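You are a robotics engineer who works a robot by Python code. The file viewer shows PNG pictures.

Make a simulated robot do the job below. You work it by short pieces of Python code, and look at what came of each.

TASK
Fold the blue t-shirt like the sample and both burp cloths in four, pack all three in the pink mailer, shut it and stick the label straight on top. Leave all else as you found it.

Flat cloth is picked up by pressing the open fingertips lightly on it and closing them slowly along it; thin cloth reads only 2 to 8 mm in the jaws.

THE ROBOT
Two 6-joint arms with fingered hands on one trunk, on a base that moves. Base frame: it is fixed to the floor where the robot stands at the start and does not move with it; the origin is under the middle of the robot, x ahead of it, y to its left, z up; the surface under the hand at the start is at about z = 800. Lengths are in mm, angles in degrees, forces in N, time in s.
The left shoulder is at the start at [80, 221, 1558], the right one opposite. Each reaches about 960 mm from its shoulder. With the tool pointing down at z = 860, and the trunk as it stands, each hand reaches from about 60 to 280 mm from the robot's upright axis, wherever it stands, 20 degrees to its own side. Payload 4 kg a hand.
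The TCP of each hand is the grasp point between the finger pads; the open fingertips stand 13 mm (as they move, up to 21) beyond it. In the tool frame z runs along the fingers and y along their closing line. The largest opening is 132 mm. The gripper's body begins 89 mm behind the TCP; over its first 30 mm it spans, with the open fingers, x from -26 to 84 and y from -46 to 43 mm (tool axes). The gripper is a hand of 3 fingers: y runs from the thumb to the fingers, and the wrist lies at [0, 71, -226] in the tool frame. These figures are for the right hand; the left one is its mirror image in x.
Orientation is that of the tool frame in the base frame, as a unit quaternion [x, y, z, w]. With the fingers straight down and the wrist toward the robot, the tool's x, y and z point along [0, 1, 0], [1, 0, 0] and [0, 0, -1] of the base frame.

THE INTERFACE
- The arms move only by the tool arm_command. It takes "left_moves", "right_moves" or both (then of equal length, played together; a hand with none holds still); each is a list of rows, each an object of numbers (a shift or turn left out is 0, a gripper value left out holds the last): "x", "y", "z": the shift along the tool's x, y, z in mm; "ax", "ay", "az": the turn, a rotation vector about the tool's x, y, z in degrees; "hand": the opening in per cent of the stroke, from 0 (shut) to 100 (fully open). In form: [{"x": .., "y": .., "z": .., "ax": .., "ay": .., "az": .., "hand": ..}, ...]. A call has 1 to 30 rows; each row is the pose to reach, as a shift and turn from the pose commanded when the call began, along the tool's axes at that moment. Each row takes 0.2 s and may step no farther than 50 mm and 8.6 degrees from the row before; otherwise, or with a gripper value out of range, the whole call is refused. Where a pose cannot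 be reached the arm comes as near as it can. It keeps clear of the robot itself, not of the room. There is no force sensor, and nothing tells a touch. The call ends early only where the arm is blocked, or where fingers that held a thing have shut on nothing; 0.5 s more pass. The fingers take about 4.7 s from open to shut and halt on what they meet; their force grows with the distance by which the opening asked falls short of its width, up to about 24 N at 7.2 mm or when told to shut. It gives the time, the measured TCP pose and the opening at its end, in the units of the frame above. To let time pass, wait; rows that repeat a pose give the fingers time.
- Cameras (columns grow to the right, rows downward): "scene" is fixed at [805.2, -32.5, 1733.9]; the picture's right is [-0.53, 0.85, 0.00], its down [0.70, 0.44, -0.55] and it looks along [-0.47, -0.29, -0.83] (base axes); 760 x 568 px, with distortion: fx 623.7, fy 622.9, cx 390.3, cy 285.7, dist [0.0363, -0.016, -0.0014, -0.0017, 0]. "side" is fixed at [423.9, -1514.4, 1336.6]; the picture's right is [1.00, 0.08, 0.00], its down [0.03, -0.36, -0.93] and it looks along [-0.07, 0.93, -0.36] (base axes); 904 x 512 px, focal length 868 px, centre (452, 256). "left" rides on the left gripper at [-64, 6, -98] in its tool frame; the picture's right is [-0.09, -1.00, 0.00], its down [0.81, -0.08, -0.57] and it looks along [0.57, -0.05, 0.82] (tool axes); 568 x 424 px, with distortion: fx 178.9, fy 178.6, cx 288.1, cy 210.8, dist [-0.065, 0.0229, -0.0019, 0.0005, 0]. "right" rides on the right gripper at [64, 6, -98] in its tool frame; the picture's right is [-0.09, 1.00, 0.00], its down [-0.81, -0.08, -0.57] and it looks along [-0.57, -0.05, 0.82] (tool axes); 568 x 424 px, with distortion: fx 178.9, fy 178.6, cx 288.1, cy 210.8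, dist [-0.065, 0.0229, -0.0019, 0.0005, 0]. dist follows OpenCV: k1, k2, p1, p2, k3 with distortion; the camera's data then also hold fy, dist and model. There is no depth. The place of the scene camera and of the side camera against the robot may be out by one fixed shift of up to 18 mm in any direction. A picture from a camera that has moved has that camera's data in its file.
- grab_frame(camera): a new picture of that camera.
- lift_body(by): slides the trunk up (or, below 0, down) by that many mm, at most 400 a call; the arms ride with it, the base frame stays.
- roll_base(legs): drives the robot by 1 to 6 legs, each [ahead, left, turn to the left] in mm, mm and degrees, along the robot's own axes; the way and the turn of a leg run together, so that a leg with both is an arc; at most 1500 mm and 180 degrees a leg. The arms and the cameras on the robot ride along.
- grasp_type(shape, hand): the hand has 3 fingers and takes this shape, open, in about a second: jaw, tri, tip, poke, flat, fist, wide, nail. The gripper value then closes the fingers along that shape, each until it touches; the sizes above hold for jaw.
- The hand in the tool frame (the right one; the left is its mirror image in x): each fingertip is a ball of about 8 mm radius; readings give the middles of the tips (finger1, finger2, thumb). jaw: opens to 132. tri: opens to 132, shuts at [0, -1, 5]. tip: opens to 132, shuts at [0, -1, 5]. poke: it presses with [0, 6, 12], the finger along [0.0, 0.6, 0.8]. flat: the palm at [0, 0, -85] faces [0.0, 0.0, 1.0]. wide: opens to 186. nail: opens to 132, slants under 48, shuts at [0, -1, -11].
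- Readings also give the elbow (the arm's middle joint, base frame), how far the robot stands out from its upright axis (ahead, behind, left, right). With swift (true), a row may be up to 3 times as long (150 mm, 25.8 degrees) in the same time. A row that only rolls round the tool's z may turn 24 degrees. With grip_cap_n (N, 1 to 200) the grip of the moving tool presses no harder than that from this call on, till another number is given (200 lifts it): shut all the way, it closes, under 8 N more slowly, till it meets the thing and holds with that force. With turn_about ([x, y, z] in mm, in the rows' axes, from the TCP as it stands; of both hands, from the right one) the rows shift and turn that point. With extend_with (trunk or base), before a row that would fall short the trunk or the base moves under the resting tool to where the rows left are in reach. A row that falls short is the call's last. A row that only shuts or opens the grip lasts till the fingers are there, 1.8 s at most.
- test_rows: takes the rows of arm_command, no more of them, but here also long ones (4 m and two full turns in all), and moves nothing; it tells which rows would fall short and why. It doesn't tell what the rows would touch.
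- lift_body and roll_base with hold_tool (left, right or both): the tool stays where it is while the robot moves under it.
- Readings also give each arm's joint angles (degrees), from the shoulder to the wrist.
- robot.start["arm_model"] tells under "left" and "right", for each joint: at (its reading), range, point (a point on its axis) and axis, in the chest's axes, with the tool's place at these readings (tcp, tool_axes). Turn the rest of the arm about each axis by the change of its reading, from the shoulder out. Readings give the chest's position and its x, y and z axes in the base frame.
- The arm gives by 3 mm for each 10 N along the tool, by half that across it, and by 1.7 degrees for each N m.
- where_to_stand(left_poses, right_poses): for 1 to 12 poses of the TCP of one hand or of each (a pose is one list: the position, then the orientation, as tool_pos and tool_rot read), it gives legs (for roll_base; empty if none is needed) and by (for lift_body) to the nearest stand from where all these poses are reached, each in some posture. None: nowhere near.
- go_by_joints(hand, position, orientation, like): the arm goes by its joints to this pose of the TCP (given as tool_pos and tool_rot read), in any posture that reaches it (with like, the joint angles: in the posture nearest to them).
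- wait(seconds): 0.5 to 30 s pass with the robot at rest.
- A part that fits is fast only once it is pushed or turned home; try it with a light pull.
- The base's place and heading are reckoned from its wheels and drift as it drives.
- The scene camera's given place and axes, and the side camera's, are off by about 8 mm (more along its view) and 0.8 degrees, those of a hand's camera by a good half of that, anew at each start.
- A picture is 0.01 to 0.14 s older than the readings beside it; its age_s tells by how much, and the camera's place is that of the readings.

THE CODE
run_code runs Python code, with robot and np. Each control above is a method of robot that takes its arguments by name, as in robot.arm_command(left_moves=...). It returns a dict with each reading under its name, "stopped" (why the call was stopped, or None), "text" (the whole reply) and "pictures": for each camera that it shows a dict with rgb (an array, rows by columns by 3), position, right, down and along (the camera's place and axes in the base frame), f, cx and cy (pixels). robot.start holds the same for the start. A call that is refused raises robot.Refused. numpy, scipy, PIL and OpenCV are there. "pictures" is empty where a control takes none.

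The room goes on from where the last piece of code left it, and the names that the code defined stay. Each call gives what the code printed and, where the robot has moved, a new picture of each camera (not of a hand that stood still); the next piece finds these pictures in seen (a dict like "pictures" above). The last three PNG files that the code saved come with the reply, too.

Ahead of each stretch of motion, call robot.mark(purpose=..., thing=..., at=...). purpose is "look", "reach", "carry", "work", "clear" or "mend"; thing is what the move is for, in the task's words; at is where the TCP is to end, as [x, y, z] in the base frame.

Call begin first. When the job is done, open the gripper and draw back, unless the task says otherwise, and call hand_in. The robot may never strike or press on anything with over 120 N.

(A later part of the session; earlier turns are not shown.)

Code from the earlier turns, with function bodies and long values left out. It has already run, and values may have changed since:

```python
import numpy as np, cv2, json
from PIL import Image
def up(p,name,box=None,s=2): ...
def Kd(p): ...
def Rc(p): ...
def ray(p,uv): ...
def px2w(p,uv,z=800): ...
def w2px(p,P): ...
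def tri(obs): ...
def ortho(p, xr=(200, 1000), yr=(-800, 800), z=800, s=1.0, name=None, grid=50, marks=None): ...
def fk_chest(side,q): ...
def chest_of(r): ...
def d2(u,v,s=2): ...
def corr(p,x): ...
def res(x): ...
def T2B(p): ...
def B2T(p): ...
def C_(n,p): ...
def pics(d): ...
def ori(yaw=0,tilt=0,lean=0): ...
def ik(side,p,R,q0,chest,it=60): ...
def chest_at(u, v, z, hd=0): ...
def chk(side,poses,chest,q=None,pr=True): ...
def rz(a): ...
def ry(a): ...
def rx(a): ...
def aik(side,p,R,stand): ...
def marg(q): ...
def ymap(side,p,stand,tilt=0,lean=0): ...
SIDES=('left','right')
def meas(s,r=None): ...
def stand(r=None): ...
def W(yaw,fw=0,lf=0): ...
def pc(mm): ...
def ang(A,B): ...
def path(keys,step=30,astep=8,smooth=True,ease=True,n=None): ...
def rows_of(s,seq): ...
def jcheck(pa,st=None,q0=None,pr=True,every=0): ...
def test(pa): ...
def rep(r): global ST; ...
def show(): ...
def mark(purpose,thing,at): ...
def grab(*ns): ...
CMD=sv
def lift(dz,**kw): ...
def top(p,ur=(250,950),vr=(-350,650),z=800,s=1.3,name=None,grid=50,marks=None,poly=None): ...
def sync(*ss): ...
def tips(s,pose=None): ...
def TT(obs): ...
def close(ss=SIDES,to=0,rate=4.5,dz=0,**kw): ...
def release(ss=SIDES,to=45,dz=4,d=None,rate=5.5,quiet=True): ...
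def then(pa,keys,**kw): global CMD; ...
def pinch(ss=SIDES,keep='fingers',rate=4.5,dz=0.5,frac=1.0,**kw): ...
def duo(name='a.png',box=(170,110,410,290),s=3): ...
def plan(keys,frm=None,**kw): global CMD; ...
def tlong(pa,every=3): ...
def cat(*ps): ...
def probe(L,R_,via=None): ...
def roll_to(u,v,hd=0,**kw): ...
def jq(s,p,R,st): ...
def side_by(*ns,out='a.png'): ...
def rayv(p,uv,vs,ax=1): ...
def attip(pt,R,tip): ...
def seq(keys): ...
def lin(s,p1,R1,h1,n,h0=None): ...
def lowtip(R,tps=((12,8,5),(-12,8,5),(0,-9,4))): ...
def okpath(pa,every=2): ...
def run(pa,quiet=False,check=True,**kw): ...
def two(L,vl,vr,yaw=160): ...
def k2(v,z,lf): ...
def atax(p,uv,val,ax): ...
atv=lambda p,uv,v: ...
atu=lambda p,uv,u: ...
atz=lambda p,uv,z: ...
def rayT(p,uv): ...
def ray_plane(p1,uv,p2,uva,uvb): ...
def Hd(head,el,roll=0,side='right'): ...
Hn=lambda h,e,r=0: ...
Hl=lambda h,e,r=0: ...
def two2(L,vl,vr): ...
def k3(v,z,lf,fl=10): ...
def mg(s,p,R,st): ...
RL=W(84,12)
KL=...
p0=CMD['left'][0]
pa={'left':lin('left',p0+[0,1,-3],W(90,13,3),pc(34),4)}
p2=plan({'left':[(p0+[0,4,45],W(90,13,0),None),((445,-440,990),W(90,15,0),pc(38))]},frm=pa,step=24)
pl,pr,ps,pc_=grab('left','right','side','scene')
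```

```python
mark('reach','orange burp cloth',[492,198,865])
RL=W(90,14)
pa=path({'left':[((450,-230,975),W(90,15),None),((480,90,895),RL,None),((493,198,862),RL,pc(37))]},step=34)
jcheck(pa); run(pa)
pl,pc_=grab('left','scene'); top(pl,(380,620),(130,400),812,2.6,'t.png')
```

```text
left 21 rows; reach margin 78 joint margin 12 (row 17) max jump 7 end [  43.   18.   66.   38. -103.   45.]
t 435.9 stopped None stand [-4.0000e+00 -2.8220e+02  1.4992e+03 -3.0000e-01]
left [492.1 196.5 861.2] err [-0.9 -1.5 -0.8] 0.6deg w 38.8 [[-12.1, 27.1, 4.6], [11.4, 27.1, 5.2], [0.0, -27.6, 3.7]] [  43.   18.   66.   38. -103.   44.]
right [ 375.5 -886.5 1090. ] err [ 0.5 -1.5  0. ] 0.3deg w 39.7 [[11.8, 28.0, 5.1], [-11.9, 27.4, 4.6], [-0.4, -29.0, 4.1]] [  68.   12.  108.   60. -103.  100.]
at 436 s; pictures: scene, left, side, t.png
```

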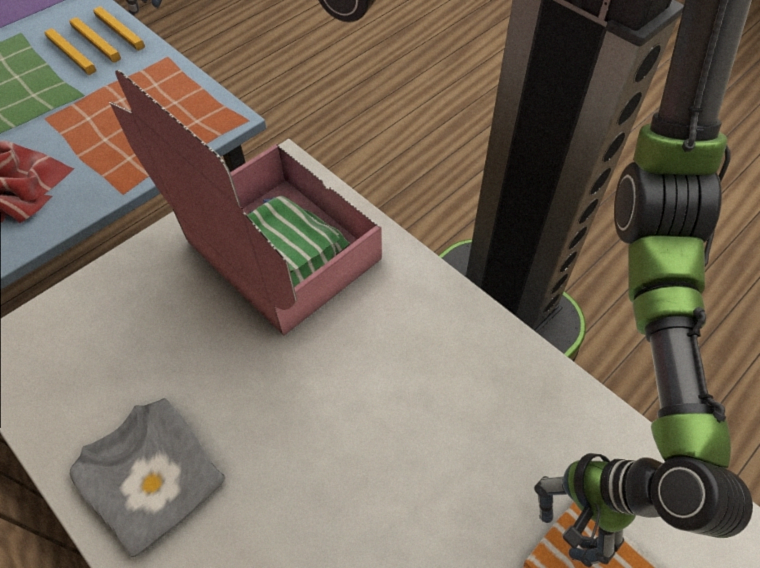

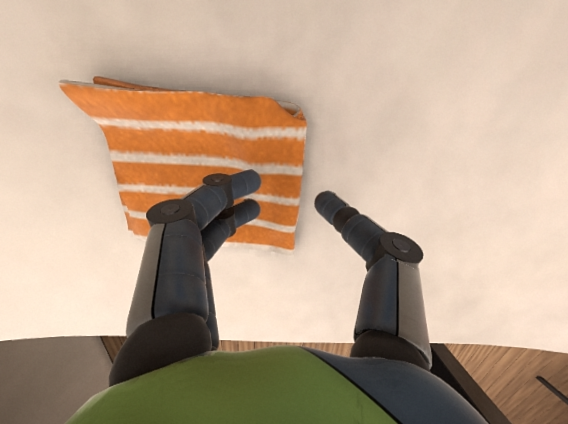

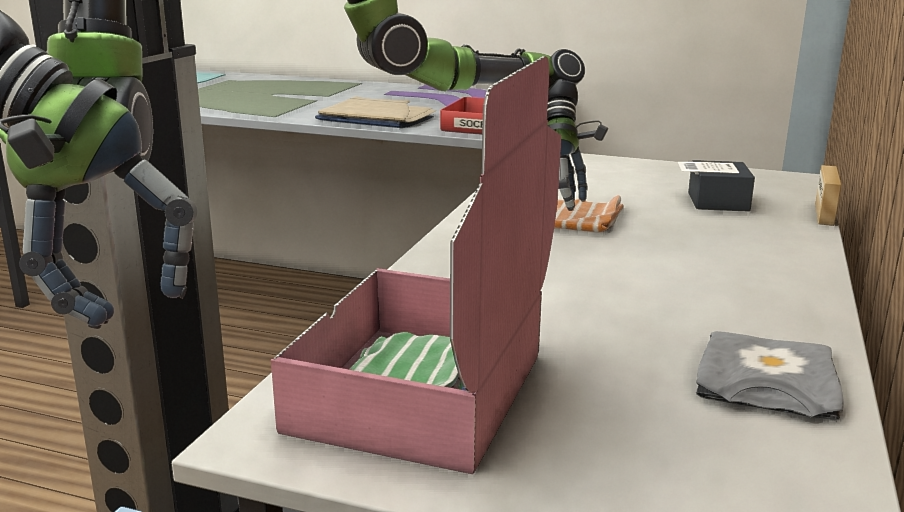

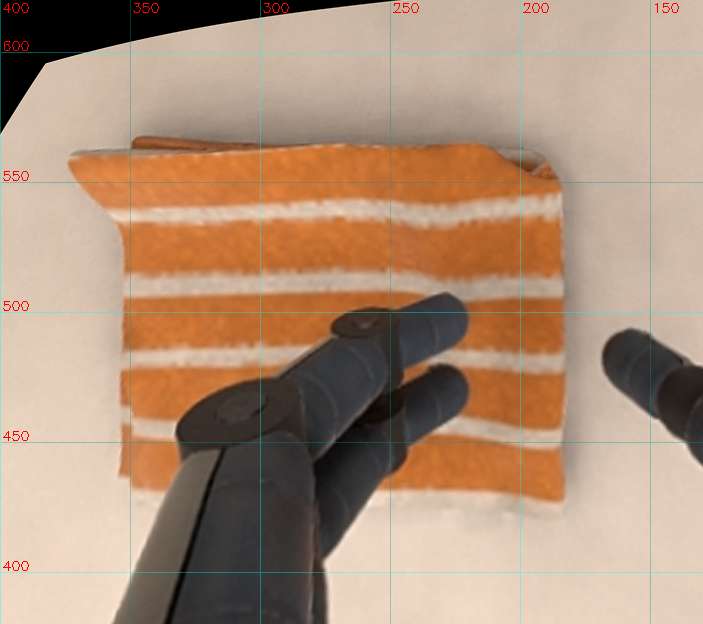

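```python
RL=W(90,12)
pa=path({'left':[((495,198,815),RL,None)]},step=18); run(pa)
mark('work','orange burp cloth',[495,212,815])
pinch(['left'],keep='fingers',frac=0.75,dz=-0.5)
pl,=grab('left'); up(pl,'r1.png',(130,70,450,310),2.6)
mark('carry','orange burp cloth',[445,-538,875])
pa=path({'left':[((495,210,845),RL,None),((492,160,915),W(90,14,5),None),((475,20,1000),W(90,14,4),None),((450,-180,1030),W(90,13),None)]},step=24)
jcheck(pa); run(pa)
pl,pr,ps,pc_=grab('left','right','side','scene'); up(pl,'l.png',(150,70,450,330),3); up(pc_,'c.png',(320,230,500,420),4); side_by('l.png','c.png',out='t2.png')
```

```text
t 437.1 stopped None stand [-4.0000e+00 -2.8220e+02  1.4994e+03 -2.0000e-01]
left [494.7 197.1 817.8] err [-0.3 -0.9  2.8] 0.4deg w 39.1 [[-12.1, 27.1, 4.6], [12.0, 25.1, 4.2], [0.0, -27.6, 3.7]] [ 42.  22.  52.  36. -96.  40.]
right [ 374.8 -887.1 1089.8] err [-0.2 -2.1 -0.2] 0.3deg w 39.7 [[11.8, 28.0, 5.1], [-11.9, 27.4, 4.6], [-0.4, -29.0, 4.1]] [  68.   12.  108.   60. -103.  100.]
t 439.5 stopped None stand [-4.0000e+00 -2.8230e+02  1.4993e+03 -3.0000e-01]
left [495.6 209.2 817. ] err [ 0.6 -2.6  2.5] 0.4deg w 3.7 [[-12.9, 5.3, 5.7], [11.3, 13.9, 3.4], [0.0, -12.0, 5.5]] [ 43.  24.  49.  36. -95.  39.]
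right [ 375.2 -887.3 1089.6] err [ 0.2 -2.3 -0.4] 0.3deg w 39.7 [[11.8, 28.0, 5.1], [-11.9, 27.4, 4.6], [-0.4, -29.0, 4.1]] [  68.   12.  108.   60. -103.  100.]
left 22 rows; reach margin 43 joint margin 5 (row 10) max jump 8 end [ -8.  -5. 123.  38. -97. 106.]
t 445.8 stopped None stand [-4.0000e+00 -2.8220e+02  1.4992e+03 -3.0000e-01]
left [ 448.4 -181.5 1030.2] err [-1.6 -1.5  0.2] 0.3deg w 3.7 [[-11.8, 6.4, 4.8], [12.1, 10.1, 1.7], [-0.2, -7.7, 2.5]] [ -8.  -5. 124.  38. -97. 105.]
right [ 375.6 -887.3 1089.6] err [ 0.6 -2.3 -0.4] 0.3deg w 39.7 [[11.8, 28.0, 5.1], [-11.9, 27.4, 4.6], [-0.4, -29.0, 4.1]] [  68.   12.  108.   60. -103.  100.]
at 448 s; pictures: scene, left, side, r1.png, t2.png
```

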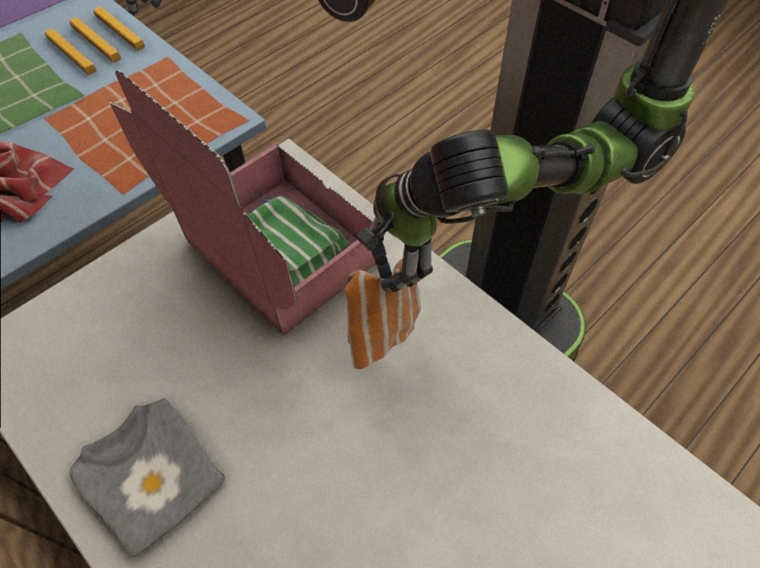

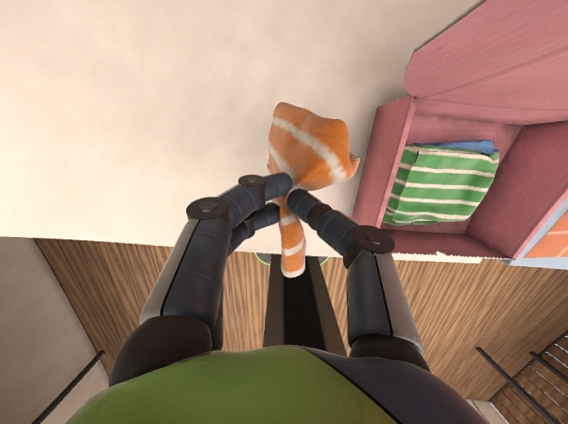

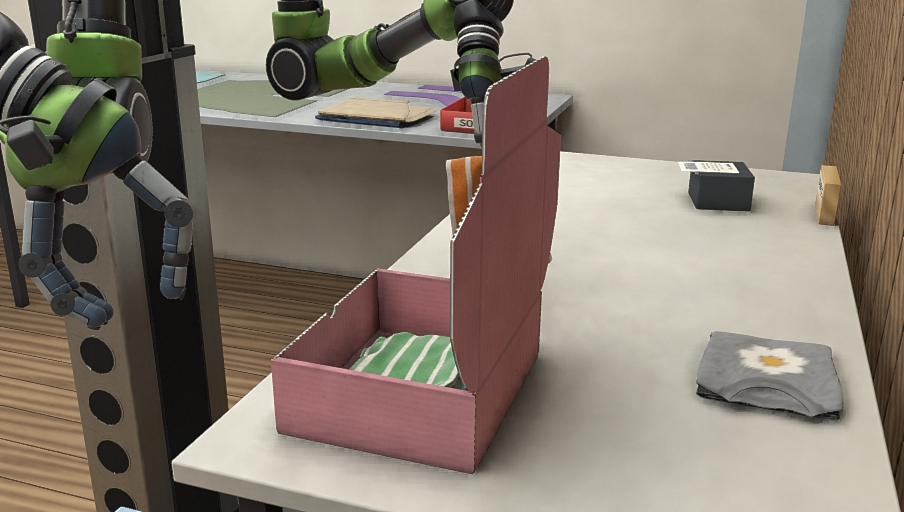

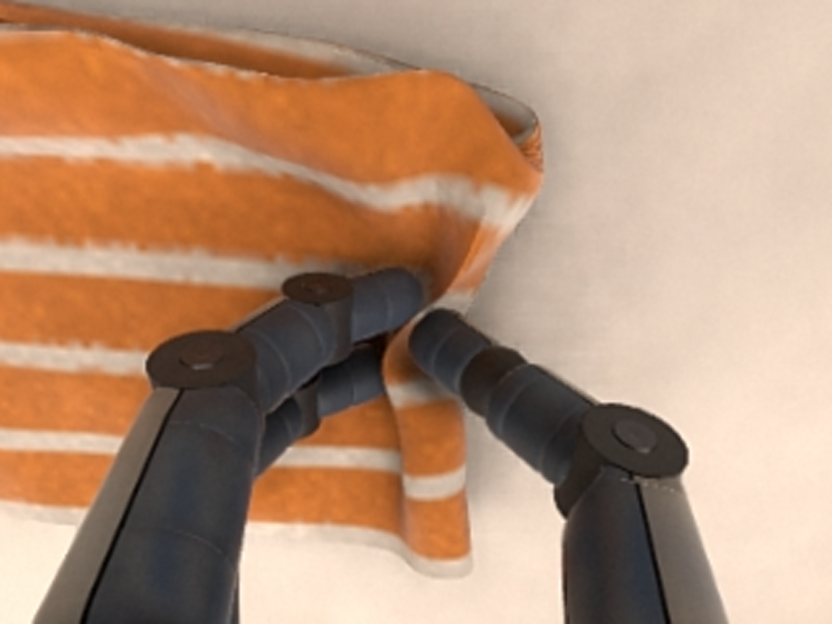

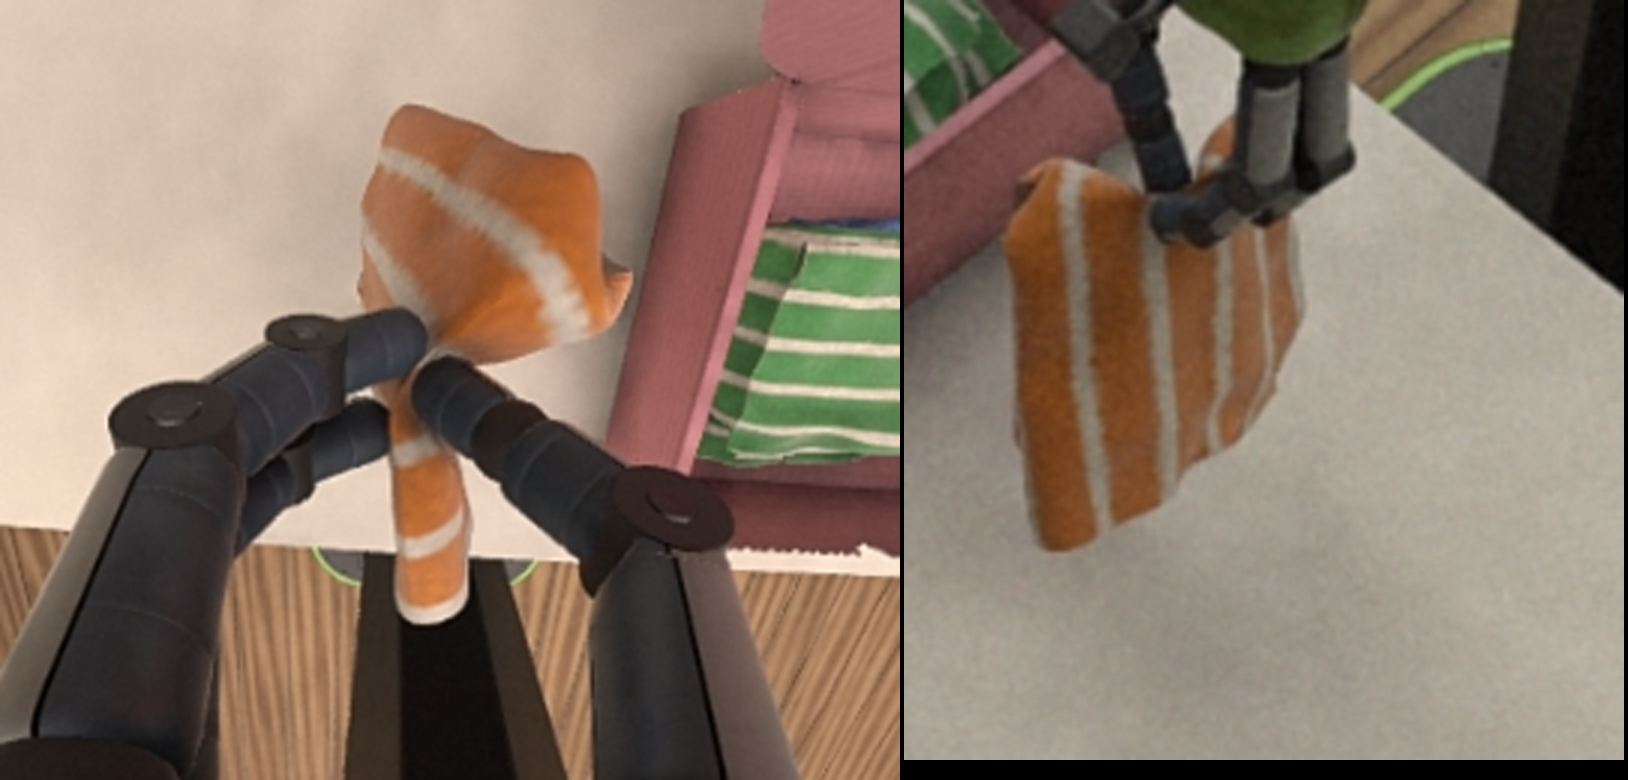

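```python
KL=[((444,-270,1015),W(90,13),None),((443,-365,998),W(90,13,8),None),((443,-435,962),W(90,13,15),None),((443,-492,922),W(90,13,18),None),((443,-524,893),W(90,13,16),None),((443,-538,872),W(90,13,12),None)]
pa=path({'left':KL},step=17); jcheck(pa); run(pa)
pl,pr,ps,pc_=grab('left','right','side','scene'); up(ps,'s.png',(240,220,560,440),3); up(pl,'l.png',(0,40,440,330),2.2)
```

```text
left 25 rows; reach margin 42 joint margin 20 (row 0) max jump 5 end [-55.  29.  51.   8. -52. 137.]
t 454.2 stopped None stand [-4.0000e+00 -2.8220e+02  1.4992e+03 -3.0000e-01]
left [ 440.6 -540.8  873.5] err [-2.4 -2.8  1.5] 0.4deg w 3.7 [[-11.8, 6.4, 4.8], [12.1, 10.1, 1.7], [-0.2, -7.7, 2.5]] [-55.  29.  53.   9. -52. 138.]
right [ 375.7 -887.3 1089.4] err [ 0.7 -2.3 -0.6] 0.3deg w 39.7 [[11.8, 28.0, 5.1], [-11.9, 27.4, 4.6], [-0.4, -29.0, 4.1]] [  68.   12.  109.   60. -103.  100.]
at 454 s; pictures: scene, left, side, s.png, l.png
```

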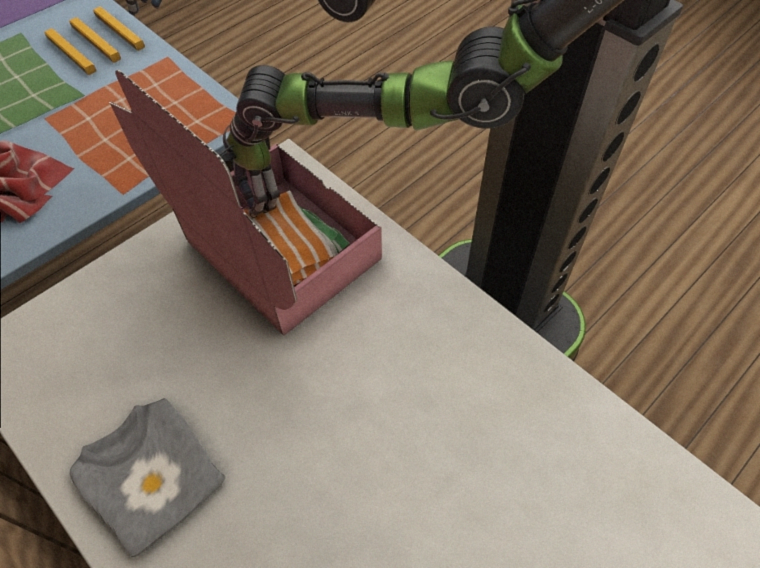

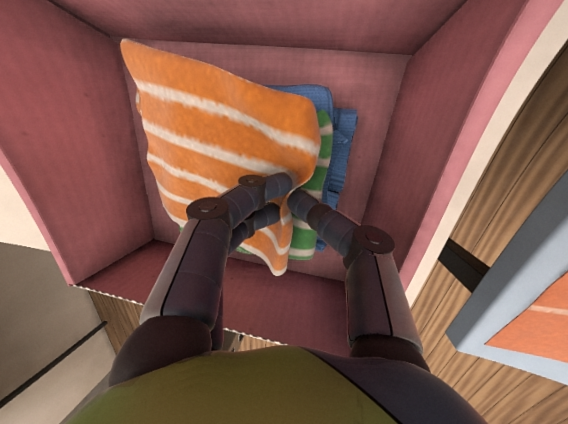

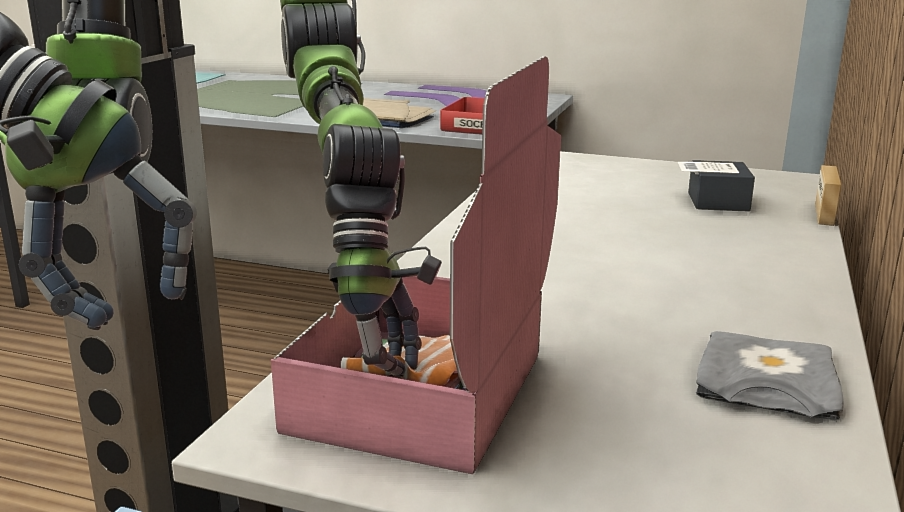

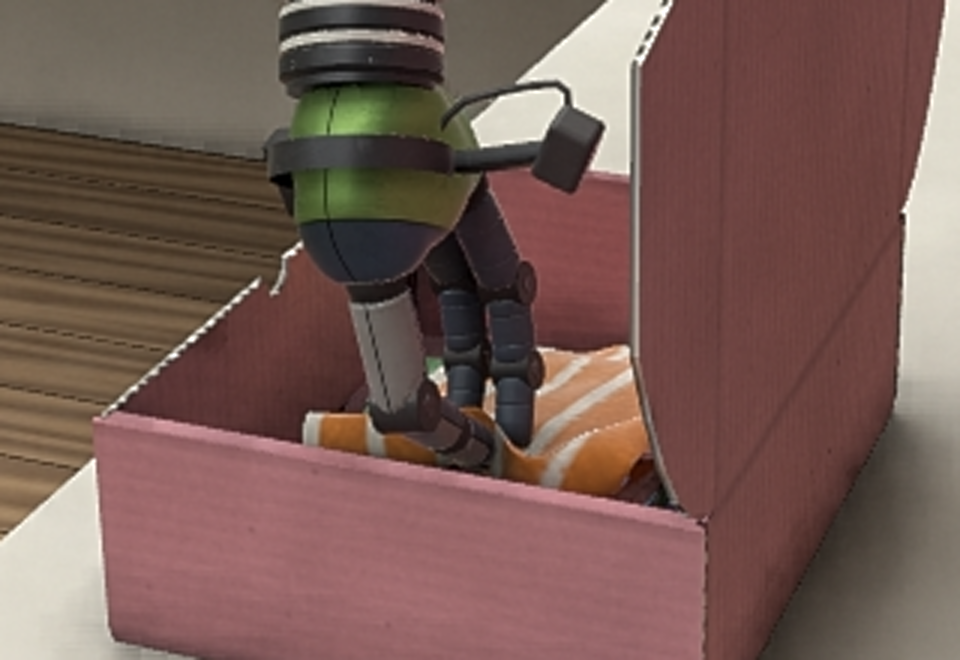

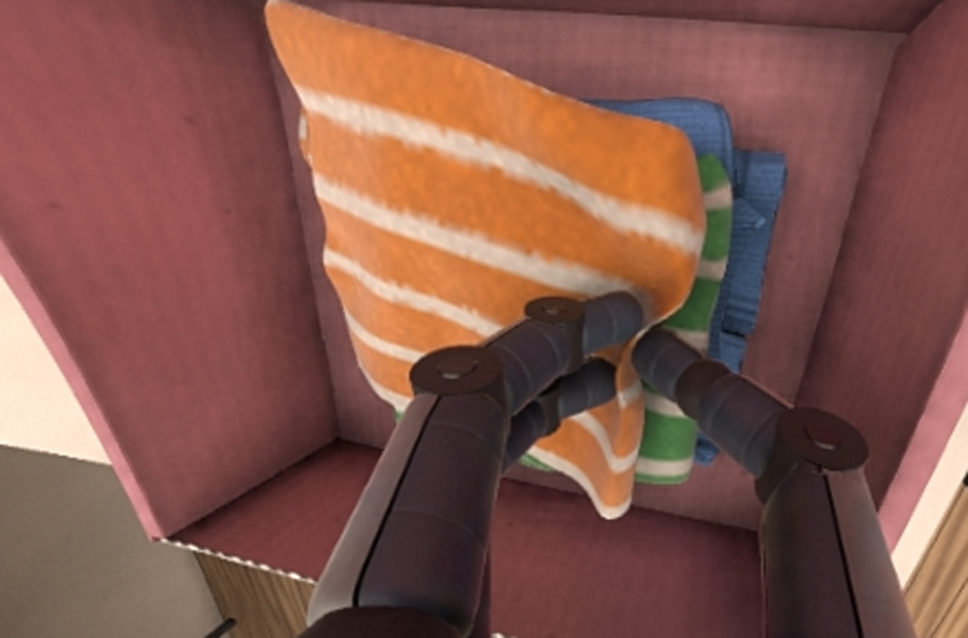

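```python
mark('clear','orange burp cloth',[440,-470,1000])
p0=CMD['left'][0]+[7,-8,-4]
p1=path({'left':[(p0,W(93,13,10),None)]},step=8)
run(p1,quiet=True)
pa={'left':lin('left',p0+[0,2,0],W(93,13,5),pc(32),4)}
p2=plan({'left':[(p0+[0,5,45],W(92,13,0),None),((440,-470,1000),W(90,15,0),pc(38))]},frm=pa,step=24)
run(cat(pa,p2))
pl,pr,ps,pc_=grab('left','right','side','scene'); top(pl,(300,580),(-640,-320),855,3,'t.png'); up(ps,'s.png',(240,240,560,440),3); up(pc_,'c.png',(200,130,400,330),4)
```

```text
t 458.2 stopped None stand [-4.0000e+00 -2.8220e+02  1.4992e+03 -3.0000e-01]
left [ 437.6 -471.9 1001.3] err [-2.4 -1.9  1.3] 0.3deg w 36.6 [[-11.7, 26.6, 4.9], [11.9, 25.3, 5.8], [0.2, -28.0, 4.9]] [-48.  12.  98.  18. -71. 133.]
right [ 375.7 -887.5 1089.4] err [ 0.7 -2.5 -0.6] 0.3deg w 39.7 [[11.8, 28.0, 5.1], [-11.9, 27.4, 4.6], [-0.4, -29.0, 4.1]] [  68.   12.  108.   60. -103.  100.]
at 458 s; pictures: scene, left, side, t.png, s.png, c.png
```

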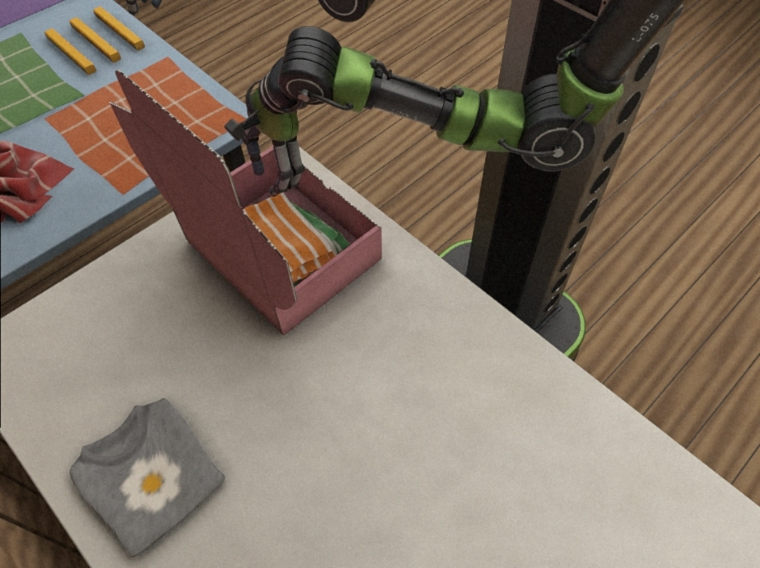

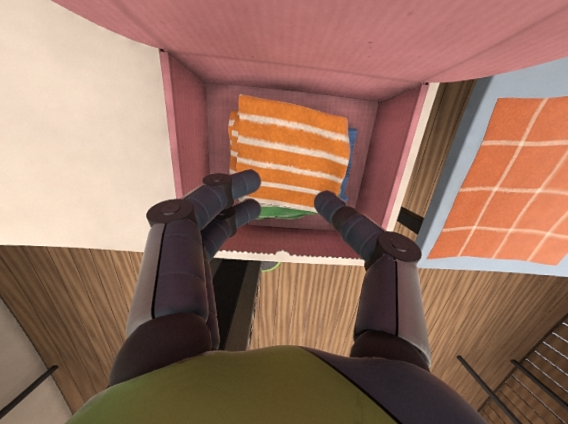

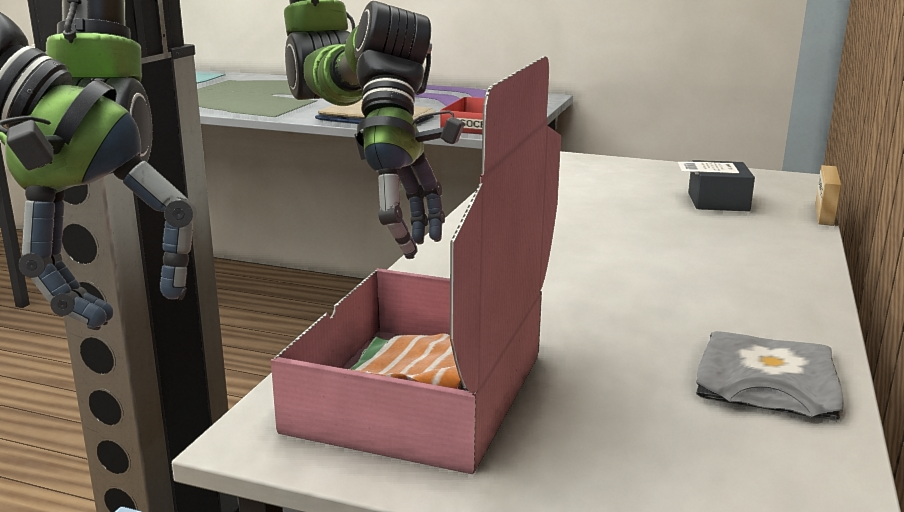

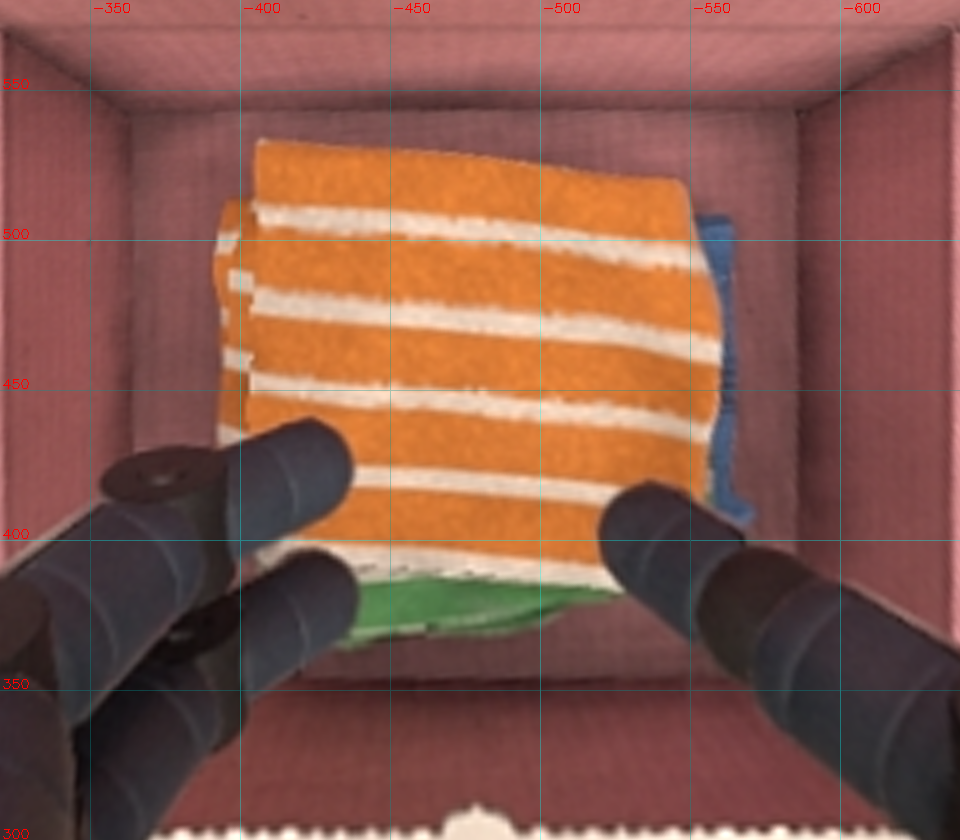

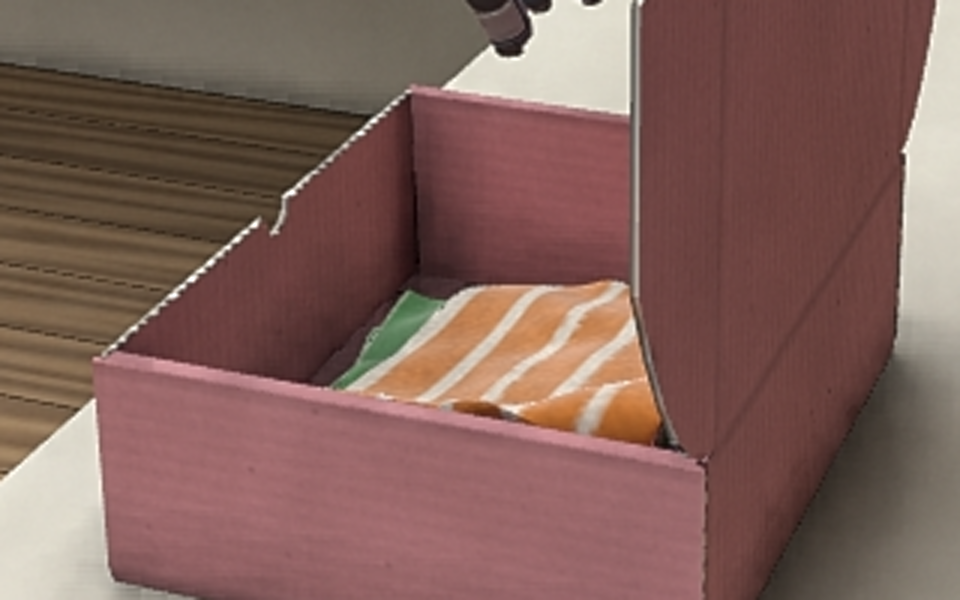

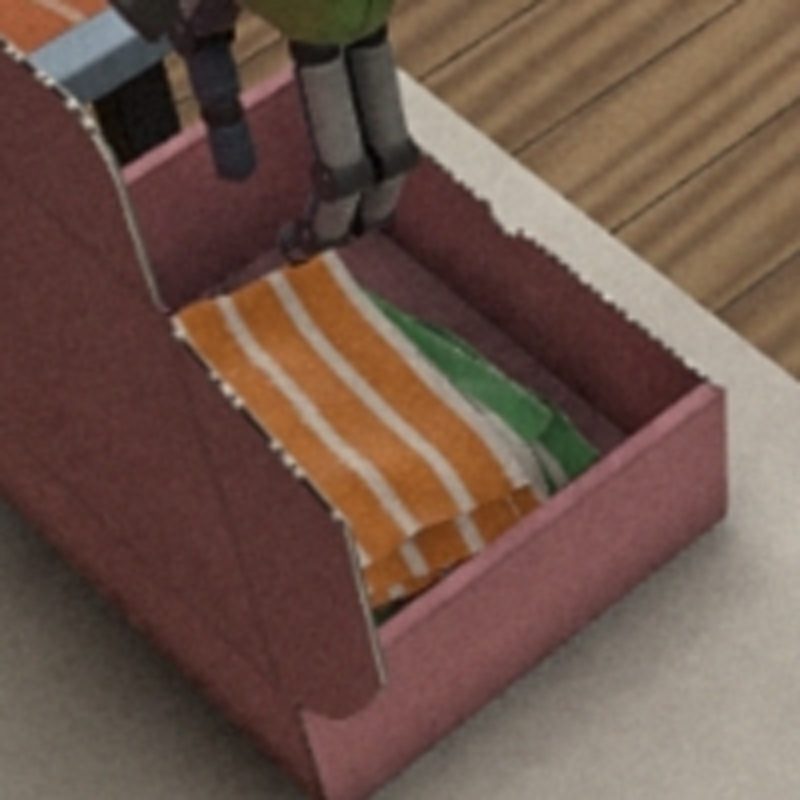

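```python
for n,a,b in (('Rwing out top',(109.5,102),(451.7,241)),('Rwing root top',(130.8,112.5),(481,183)),('Lwing out top',(287,260.7),(560.3,134)),('Lwing root top',(243.3,212),(547.6,125.6)),('back L rim',(275.3,308),(541.6,291)),('front L rim',(380.7,226.5),(377.6,269)),('front R rim',(277,143),(271.6,359.5))):
    print(n,TT([(pc_,a),(ps,b)]))
# picture of the lid plane from the scene and side cameras
def planeu(p,u,vr,zr,s,name):
    vs=np.arange(vr[1],vr[0],-1/s); zs=np.arange(zr[1],zr[0],-1/s); V,Z=np.meshgrid(vs,zs)
    Pt=np.c_[np.full(V.size,u),V.ravel(),Z.ravel()]; uv=w2px(p,np.array([T2B(x) for x in [Pt[0]]])) if 0 else None
    Rm=np.c_[T2B([1,0,0]),T2B([0,1,0]),T2B([0,0,1])]; uv=np.array(w2px(p,Pt@Rm.T)).reshape(-1,2).astype(np.float32)
    im=cv2.remap(np.ascontiguousarray(p['rgb']),uv[:,0].reshape(V.shape),uv[:,1].reshape(V.shape),cv2.INTER_CUBIC)
    im=np.clip(im.astype(float)*1.5,0,255).astype(np.uint8)
    for v in range(int(np.ceil(vr[0]/50)*50),int(vr[1]),50): x=int((vr[1]-v)*s); cv2.line(im,(x,0),(x,im.shape[0]),(0,200,200),1); cv2.putText(im,str(v),(x+2,12),0,.4,(255,255,0))
    for z in range(int(np.ceil(zr[0]/50)*50),int(zr[1]),50): y=int((zr[1]-z)*s); cv2.line(im,(0,y),(im.shape[1],y),(0,200,200),1); cv2.putText(im,str(z),(2,y-2),0,.4,(255,255,0))
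    Image.fromarray(im).save(name)
import cv2
from PIL import Image
planeu(pc_,558,(-730,-240),(790,1230),1.8,'a.png'); planeu(ps,558,(-730,-240),(790,1230),1.8,'b.png'); side_by('a.png','b.png',out='t.png')
```

```text
Rwing out top (array([ 556.2, -698.7, 1082.7]), [0.8, 0.8])
Rwing root top (array([ 557.1, -617.3, 1112.5]), [1.0, 1.0])
Lwing out top (array([ 556.5, -266.6, 1084.3]), [0.3, 0.3])
Lwing root top (array([ 557.3, -348.8, 1112.2]), [0.1, 0.1])
back L rim (array([ 557.3, -337.2,  890.8]), [0.8, 0.8])
front L rim (array([ 323.7, -338.9,  891.7]), [0.6, 0.6])
front R rim (array([ 322.4, -626. ,  892.7]), [0.9, 0.9])
at 458 s; pictures: t.png
```

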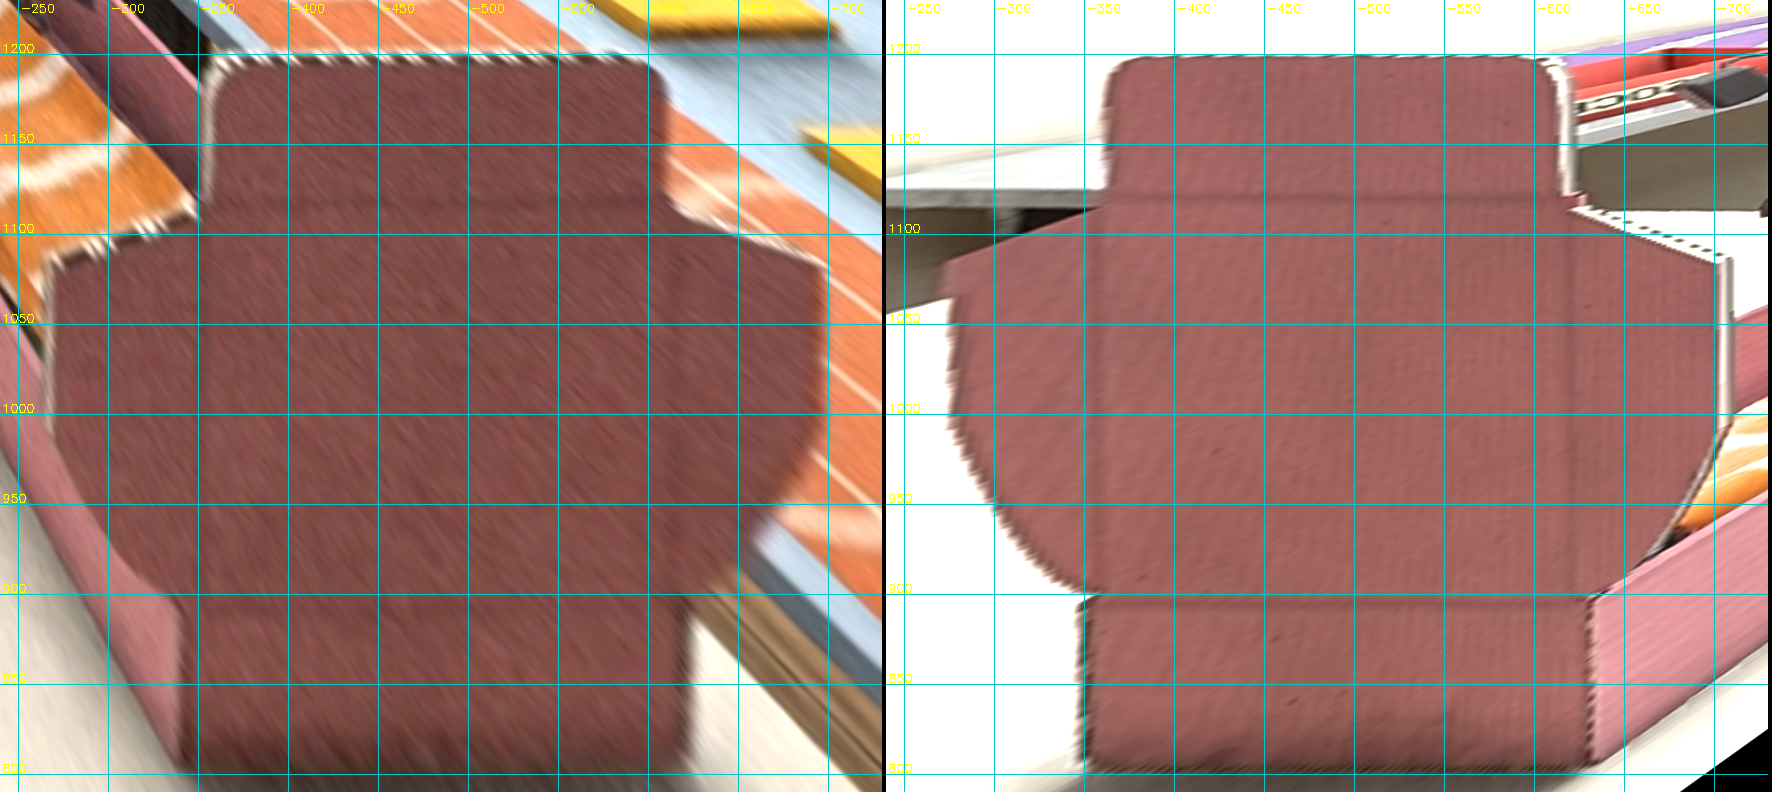

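```python
BX=dict(u=556.,v=-483.,z=892.)
def lidf(th):
    t=np.radians(th); return np.array([-np.cos(t),0,np.sin(t)]),np.array([-np.sin(t),0,-np.cos(t)])
def wingpose(side,th,ph,phh=None,s=165,w=66,al=45,back=0):
    sg=1 if side=='left' else -1; sh,nh=lidf(th); vh=np.array([0,sg,0.]); phh=ph if phh is None else phh
    wd=lambda p: vh*np.cos(np.radians(p))+nh*np.sin(np.radians(p))
    P=np.array([BX['u'],BX['v']+sg*131,BX['z']])+s*sh+w*wd(ph)
    o=-nh*np.cos(np.radians(phh))+vh*np.sin(np.radians(phh)); z=-(sh*np.cos(np.radians(al))+wd(phh)*np.sin(np.radians(al)))
    return P-(4.5+back)*z, np.c_[np.cross(o,z),o,z]
seq=[(90,0,35),(90,35,35),(90,60,60),(90,90,90),(90,115,105),(65,95,95),(50,95,95),(38,95,95)]
for al in (35,45,55):
  for su,ch in ((-60,1500),(-120,1500),(-160,1420),(-120,1420)):
    st=(su,-483,ch,0)
    print(al,su,ch,[mg('right',*wingpose('right',a,b,c,al=al),st) for a,b,c in seq])
print([jq('right',*wingpose('right',a,b,c),(-120,-483,1500,0))[0] for a,b,c in seq])
```

```text
35 -60 1500 [(-11, 131), (-13, 167), (6, 243), (26, 299), (27, 297), (27, 296), (34, 228), (22, 154)]
35 -120 1500 [(-6, 78), (-9, 114), (9, 192), (35, 249), (37, 249), (33, 264), (43, 206), (32, 137)]
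35 -160 1420 [(-9, 68), (-12, 105), (4, 188), (26, 250), (35, 251), (26, 299), (35, 257), (46, 196)]
35 -120 1420 [(-13, 105), (-15, 143), (2, 225), (24, 287), (29, 287), (21, 327), (31, 278), (40, 212)]
45 -60 1500 [(-8, 129), (-10, 164), (12, 247), (25, 306), (26, 301), (32, 270), (33, 192), (12, 114)]
45 -120 1500 [(-4, 77), (-6, 113), (14, 199), (34, 260), (35, 256), (38, 243), (43, 173), (19, 99)]
45 -160 1420 [(-6, 71), (-9, 109), (10, 201), (33, 268), (33, 265), (29, 284), (41, 227), (32, 159)]
45 -120 1420 [(-10, 108), (-11, 145), (8, 237), (25, 304), (26, 300), (24, 309), (37, 246), (29, 174)]
55 -60 1500 [(-6, 120), (-7, 154), (17, 243), (26, 302), (27, 295), (37, 238), (17, 153), (7, 74)]
55 -120 1500 [(-1, 71), (-3, 105), (20, 197), (34, 260), (35, 254), (44, 214), (25, 135), (12, 59)]
55 -160 1420 [(-3, 69), (-5, 106), (16, 206), (31, 276), (32, 270), (34, 260), (43, 192), (21, 119)]
55 -120 1420 [(-6, 105), (-8, 142), (14, 240), (24, 310), (26, 303), (30, 283), (39, 209), (18, 134)]
[array([  15.,   33.,   66.,   57., -120.,   23.]), array([  15.,   26.,   77.,   59., -122.,   28.]), array([  11.,   10.,   99.,   59., -102.,   49.]), array([ -3.,  -1., 113.,  40., -71.,  77.]), array([-14.,   0., 112.,  20., -58., 100.]), array([ -9., -20., 109.,  64., -31.,  37.]), array([-11., -22.,  93., 121., -30., -30.]), array([-11., -16.,  73., 145., -48., -63.])]
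at 458 s; pictures: none, as the robot has not moved
```

```python
st=(-130,-477,1499,0); BX['v']=-477.
seq=[(90,0,50),(90,50,50),(90,90,90),(90,115,105),(65,95,95),(50,95,95),(38,95,95)]
print([mg('right',*wingpose('right',a,b,c,al=48),st) for a,b,c in seq], mg('right',*wingpose('right',90,0,50,al=48,back=80),st))
mark('reach','pink mailer',[515,-250,1120])
roll_to(-135,-480,0); sync()
pre={s:wingpose(s,90,0,50,w=60,al=48,back=85) for s in SIDES}; print(pre['left'][0],pre['right'][0])
pa=path({'left':[((400,-430,1090),W(95,35),None),(pre['left'][0],pre['left'][1],pc(46))],'right':[((400,-880,1120),W(-115,35),None),(pre['right'][0],pre['right'][1],pc(46))]},step=32)
jcheck(pa,every=4); print(okpath(pa))
```

```text
[(8, 111), (7, 159), (36, 254), (36, 250), (41, 230), (38, 159), (17, 85)] (-1, 163)
t 460.8 stopped None stand [-1.3330e+02 -4.7940e+02  1.4992e+03  2.0000e-01]
left [ 309.9 -664.4 1001.4] err [-2.4 -1.9  1.3] 0.4deg w 36.6 [[-11.7, 26.6, 4.9], [12.0, 27.4, 5.0], [0.2, -28.0, 4.9]] [-48.  12.  98.  18. -71. 133.]
right [  249.8 -1079.9  1089.7] err [ 0.7 -2.5 -0.6] 0.2deg w 39.7 [[11.8, 28.0, 5.1], [-11.9, 27.4, 4.6], [-0.4, -29.0, 4.1]] [  68.   12.  108.   60. -103.  100.]
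[ 505.04926422 -243.2472564  1116.88718927] [ 505.04926422 -710.7527436  1116.88718927]
   left 0 [ 314. -650. 1008.] [-47.  11. 100.  17. -72. 132.]
   left 4 [ 353. -540. 1056.] [-35.   2. 117.  20. -76. 121.]
   left 8 [ 397. -437. 1089.] [-19.  -2. 124.  28. -76. 105.]
   left 12 [ 445. -342. 1107.] [  5.   4. 117.  54. -95.  73.]
   left 16 [ 498. -254. 1117.] [  19.   20.   95.   66. -115.   46.]
left 18 rows; reach margin 164 joint margin -1 (row 17) max jump 9 end [  20.   22.   91.   66. -117.   42.]
   right 0 [  259. -1068.  1092.] [  67.   11.  110.   61. -102.  100.]
   right 4 [ 332. -975. 1111.] [  54.    7.  116.   62. -101.   95.]
   right 8 [ 396. -886. 1120.] [ 41.   6. 117.  62. -98.  88.]
   right 12 [ 451. -801. 1120.] [  31.   11.  108.   67. -106.   68.]
   right 16 [ 500. -721. 1117.] [  21.   20.   94.   67. -116.   46.]
right 18 rows; reach margin 166 joint margin -1 (row 17) max jump 6 end [  20.   22.   92.   66. -117.   43.]
NOT RUN [1, 3, 5, 7, 9, 11, 13, 15, 17] left hand would fall short: row 9 (row 9: joint 5 at its end (1 is at the shoulder); short by 10.0 mm and 2.0 degrees; the last pose is in reach with the trunk moved by 50.0 mm; with extend_with the robot looks for a place from which the rows are in reach)
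right hand would fall short: row 9 (row 9: joint 5 at its end (1 is at the shoulder); short by 14.0 mm and 5.0 degrees; the last pose is in reach with the trunk moved by 50.0 mm; with extend_with the robot looks for a place from which the rows are in reach)
left 
False
at 461 s; pictures: scene, right, left, side
```

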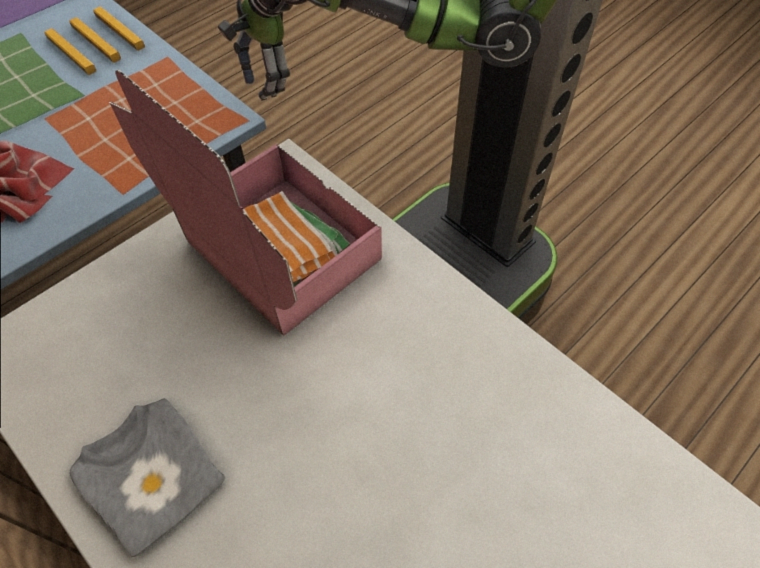

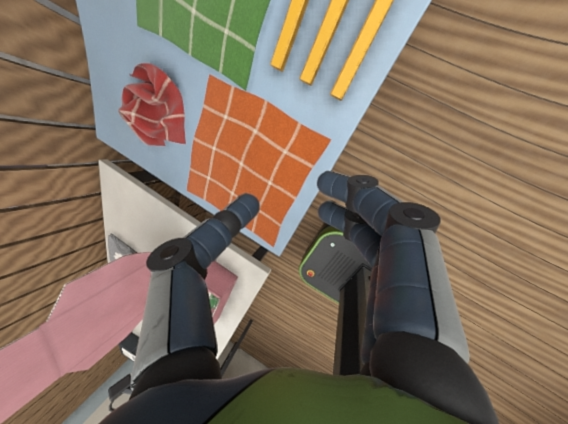

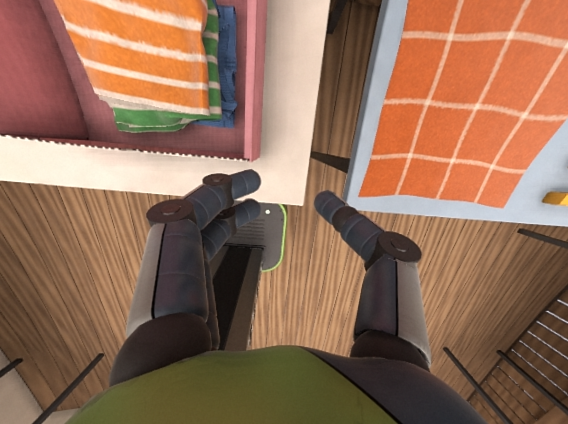

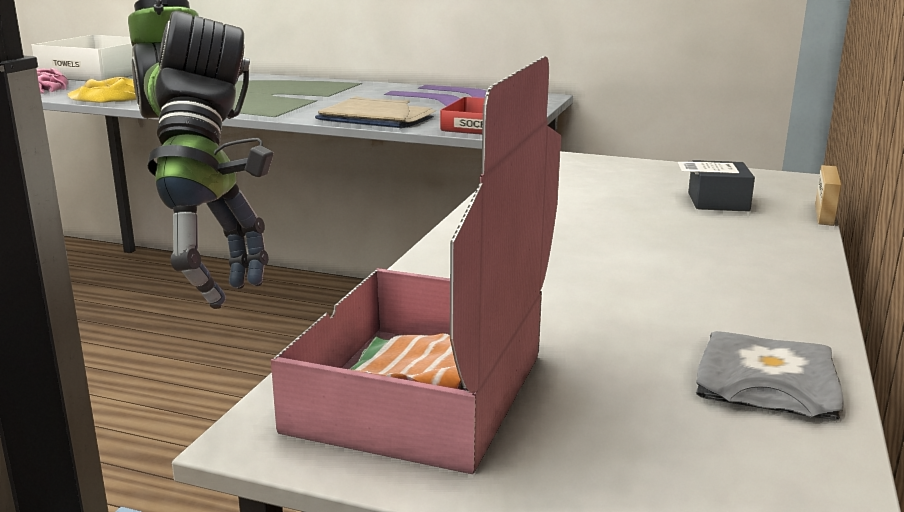

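```python
pre={s:wingpose(s,90,0,62,w=66,al=50,back=85) for s in SIDES}; print(pre['left'][0],pre['right'][0])
pa=path({'left':[((400,-430,1090),W(95,35),None),(pre['left'][0],pre['left'][1],pc(46))],'right':[((400,-880,1120),W(-115,35),None),(pre['right'][0],pre['right'][1],pc(46))]},step=32)
jcheck(pa); run(pa)
pl,pr,ps,pc_=grab('left','right','side','scene')
planeu(pl,554.5,(-480,-220),(860,1150),2.4,'a.png'); planeu(pr,554.5,(-740,-480),(860,1150),2.4,'b.png'); side_by('a.png','b.png',out='t.png')
top(pl,(280,600),(-680,-290),891,2,'tl.png'); top(pr,(280,600),(-680,-290),891,2,'tr.png'); side_by('tl.png','tr.png',out='t2.png')
```

```text
[ 495.46424981 -247.81257067 1114.52949107] [ 495.46424981 -706.18742933 1114.52949107]
left 16 rows; reach margin 201 joint margin 9 (row 15) max jump 10 end [  20.   14.  101.   65. -107.   49.]
right 16 rows; reach margin 209 joint margin 10 (row 15) max jump 6 end [  20.   14.  102.   65. -106.   49.]
t 465.5 stopped None stand [-1.3330e+02 -4.7930e+02  1.4992e+03  2.0000e-01]
left [ 497.  -249.1 1111.5] err [ 1.5 -1.3 -3. ] 0.6deg w 44.0 [[-11.7, 29.8, 4.2], [12.0, 31.4, 5.8], [0.2, -31.8, 4.3]] [  20.   14.  101.   65. -107.   49.]
right [ 495.  -706.3 1113.7] err [-0.5 -0.1 -0.8] 0.3deg w 44.6 [[12.2, 30.2, 5.3], [-11.7, 29.9, 4.6], [-0.2, -31.5, 3.3]] [  20.   14.  102.   65. -107.   49.]
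at 466 s; pictures: scene, right, left, side, t.png, t2.png
```

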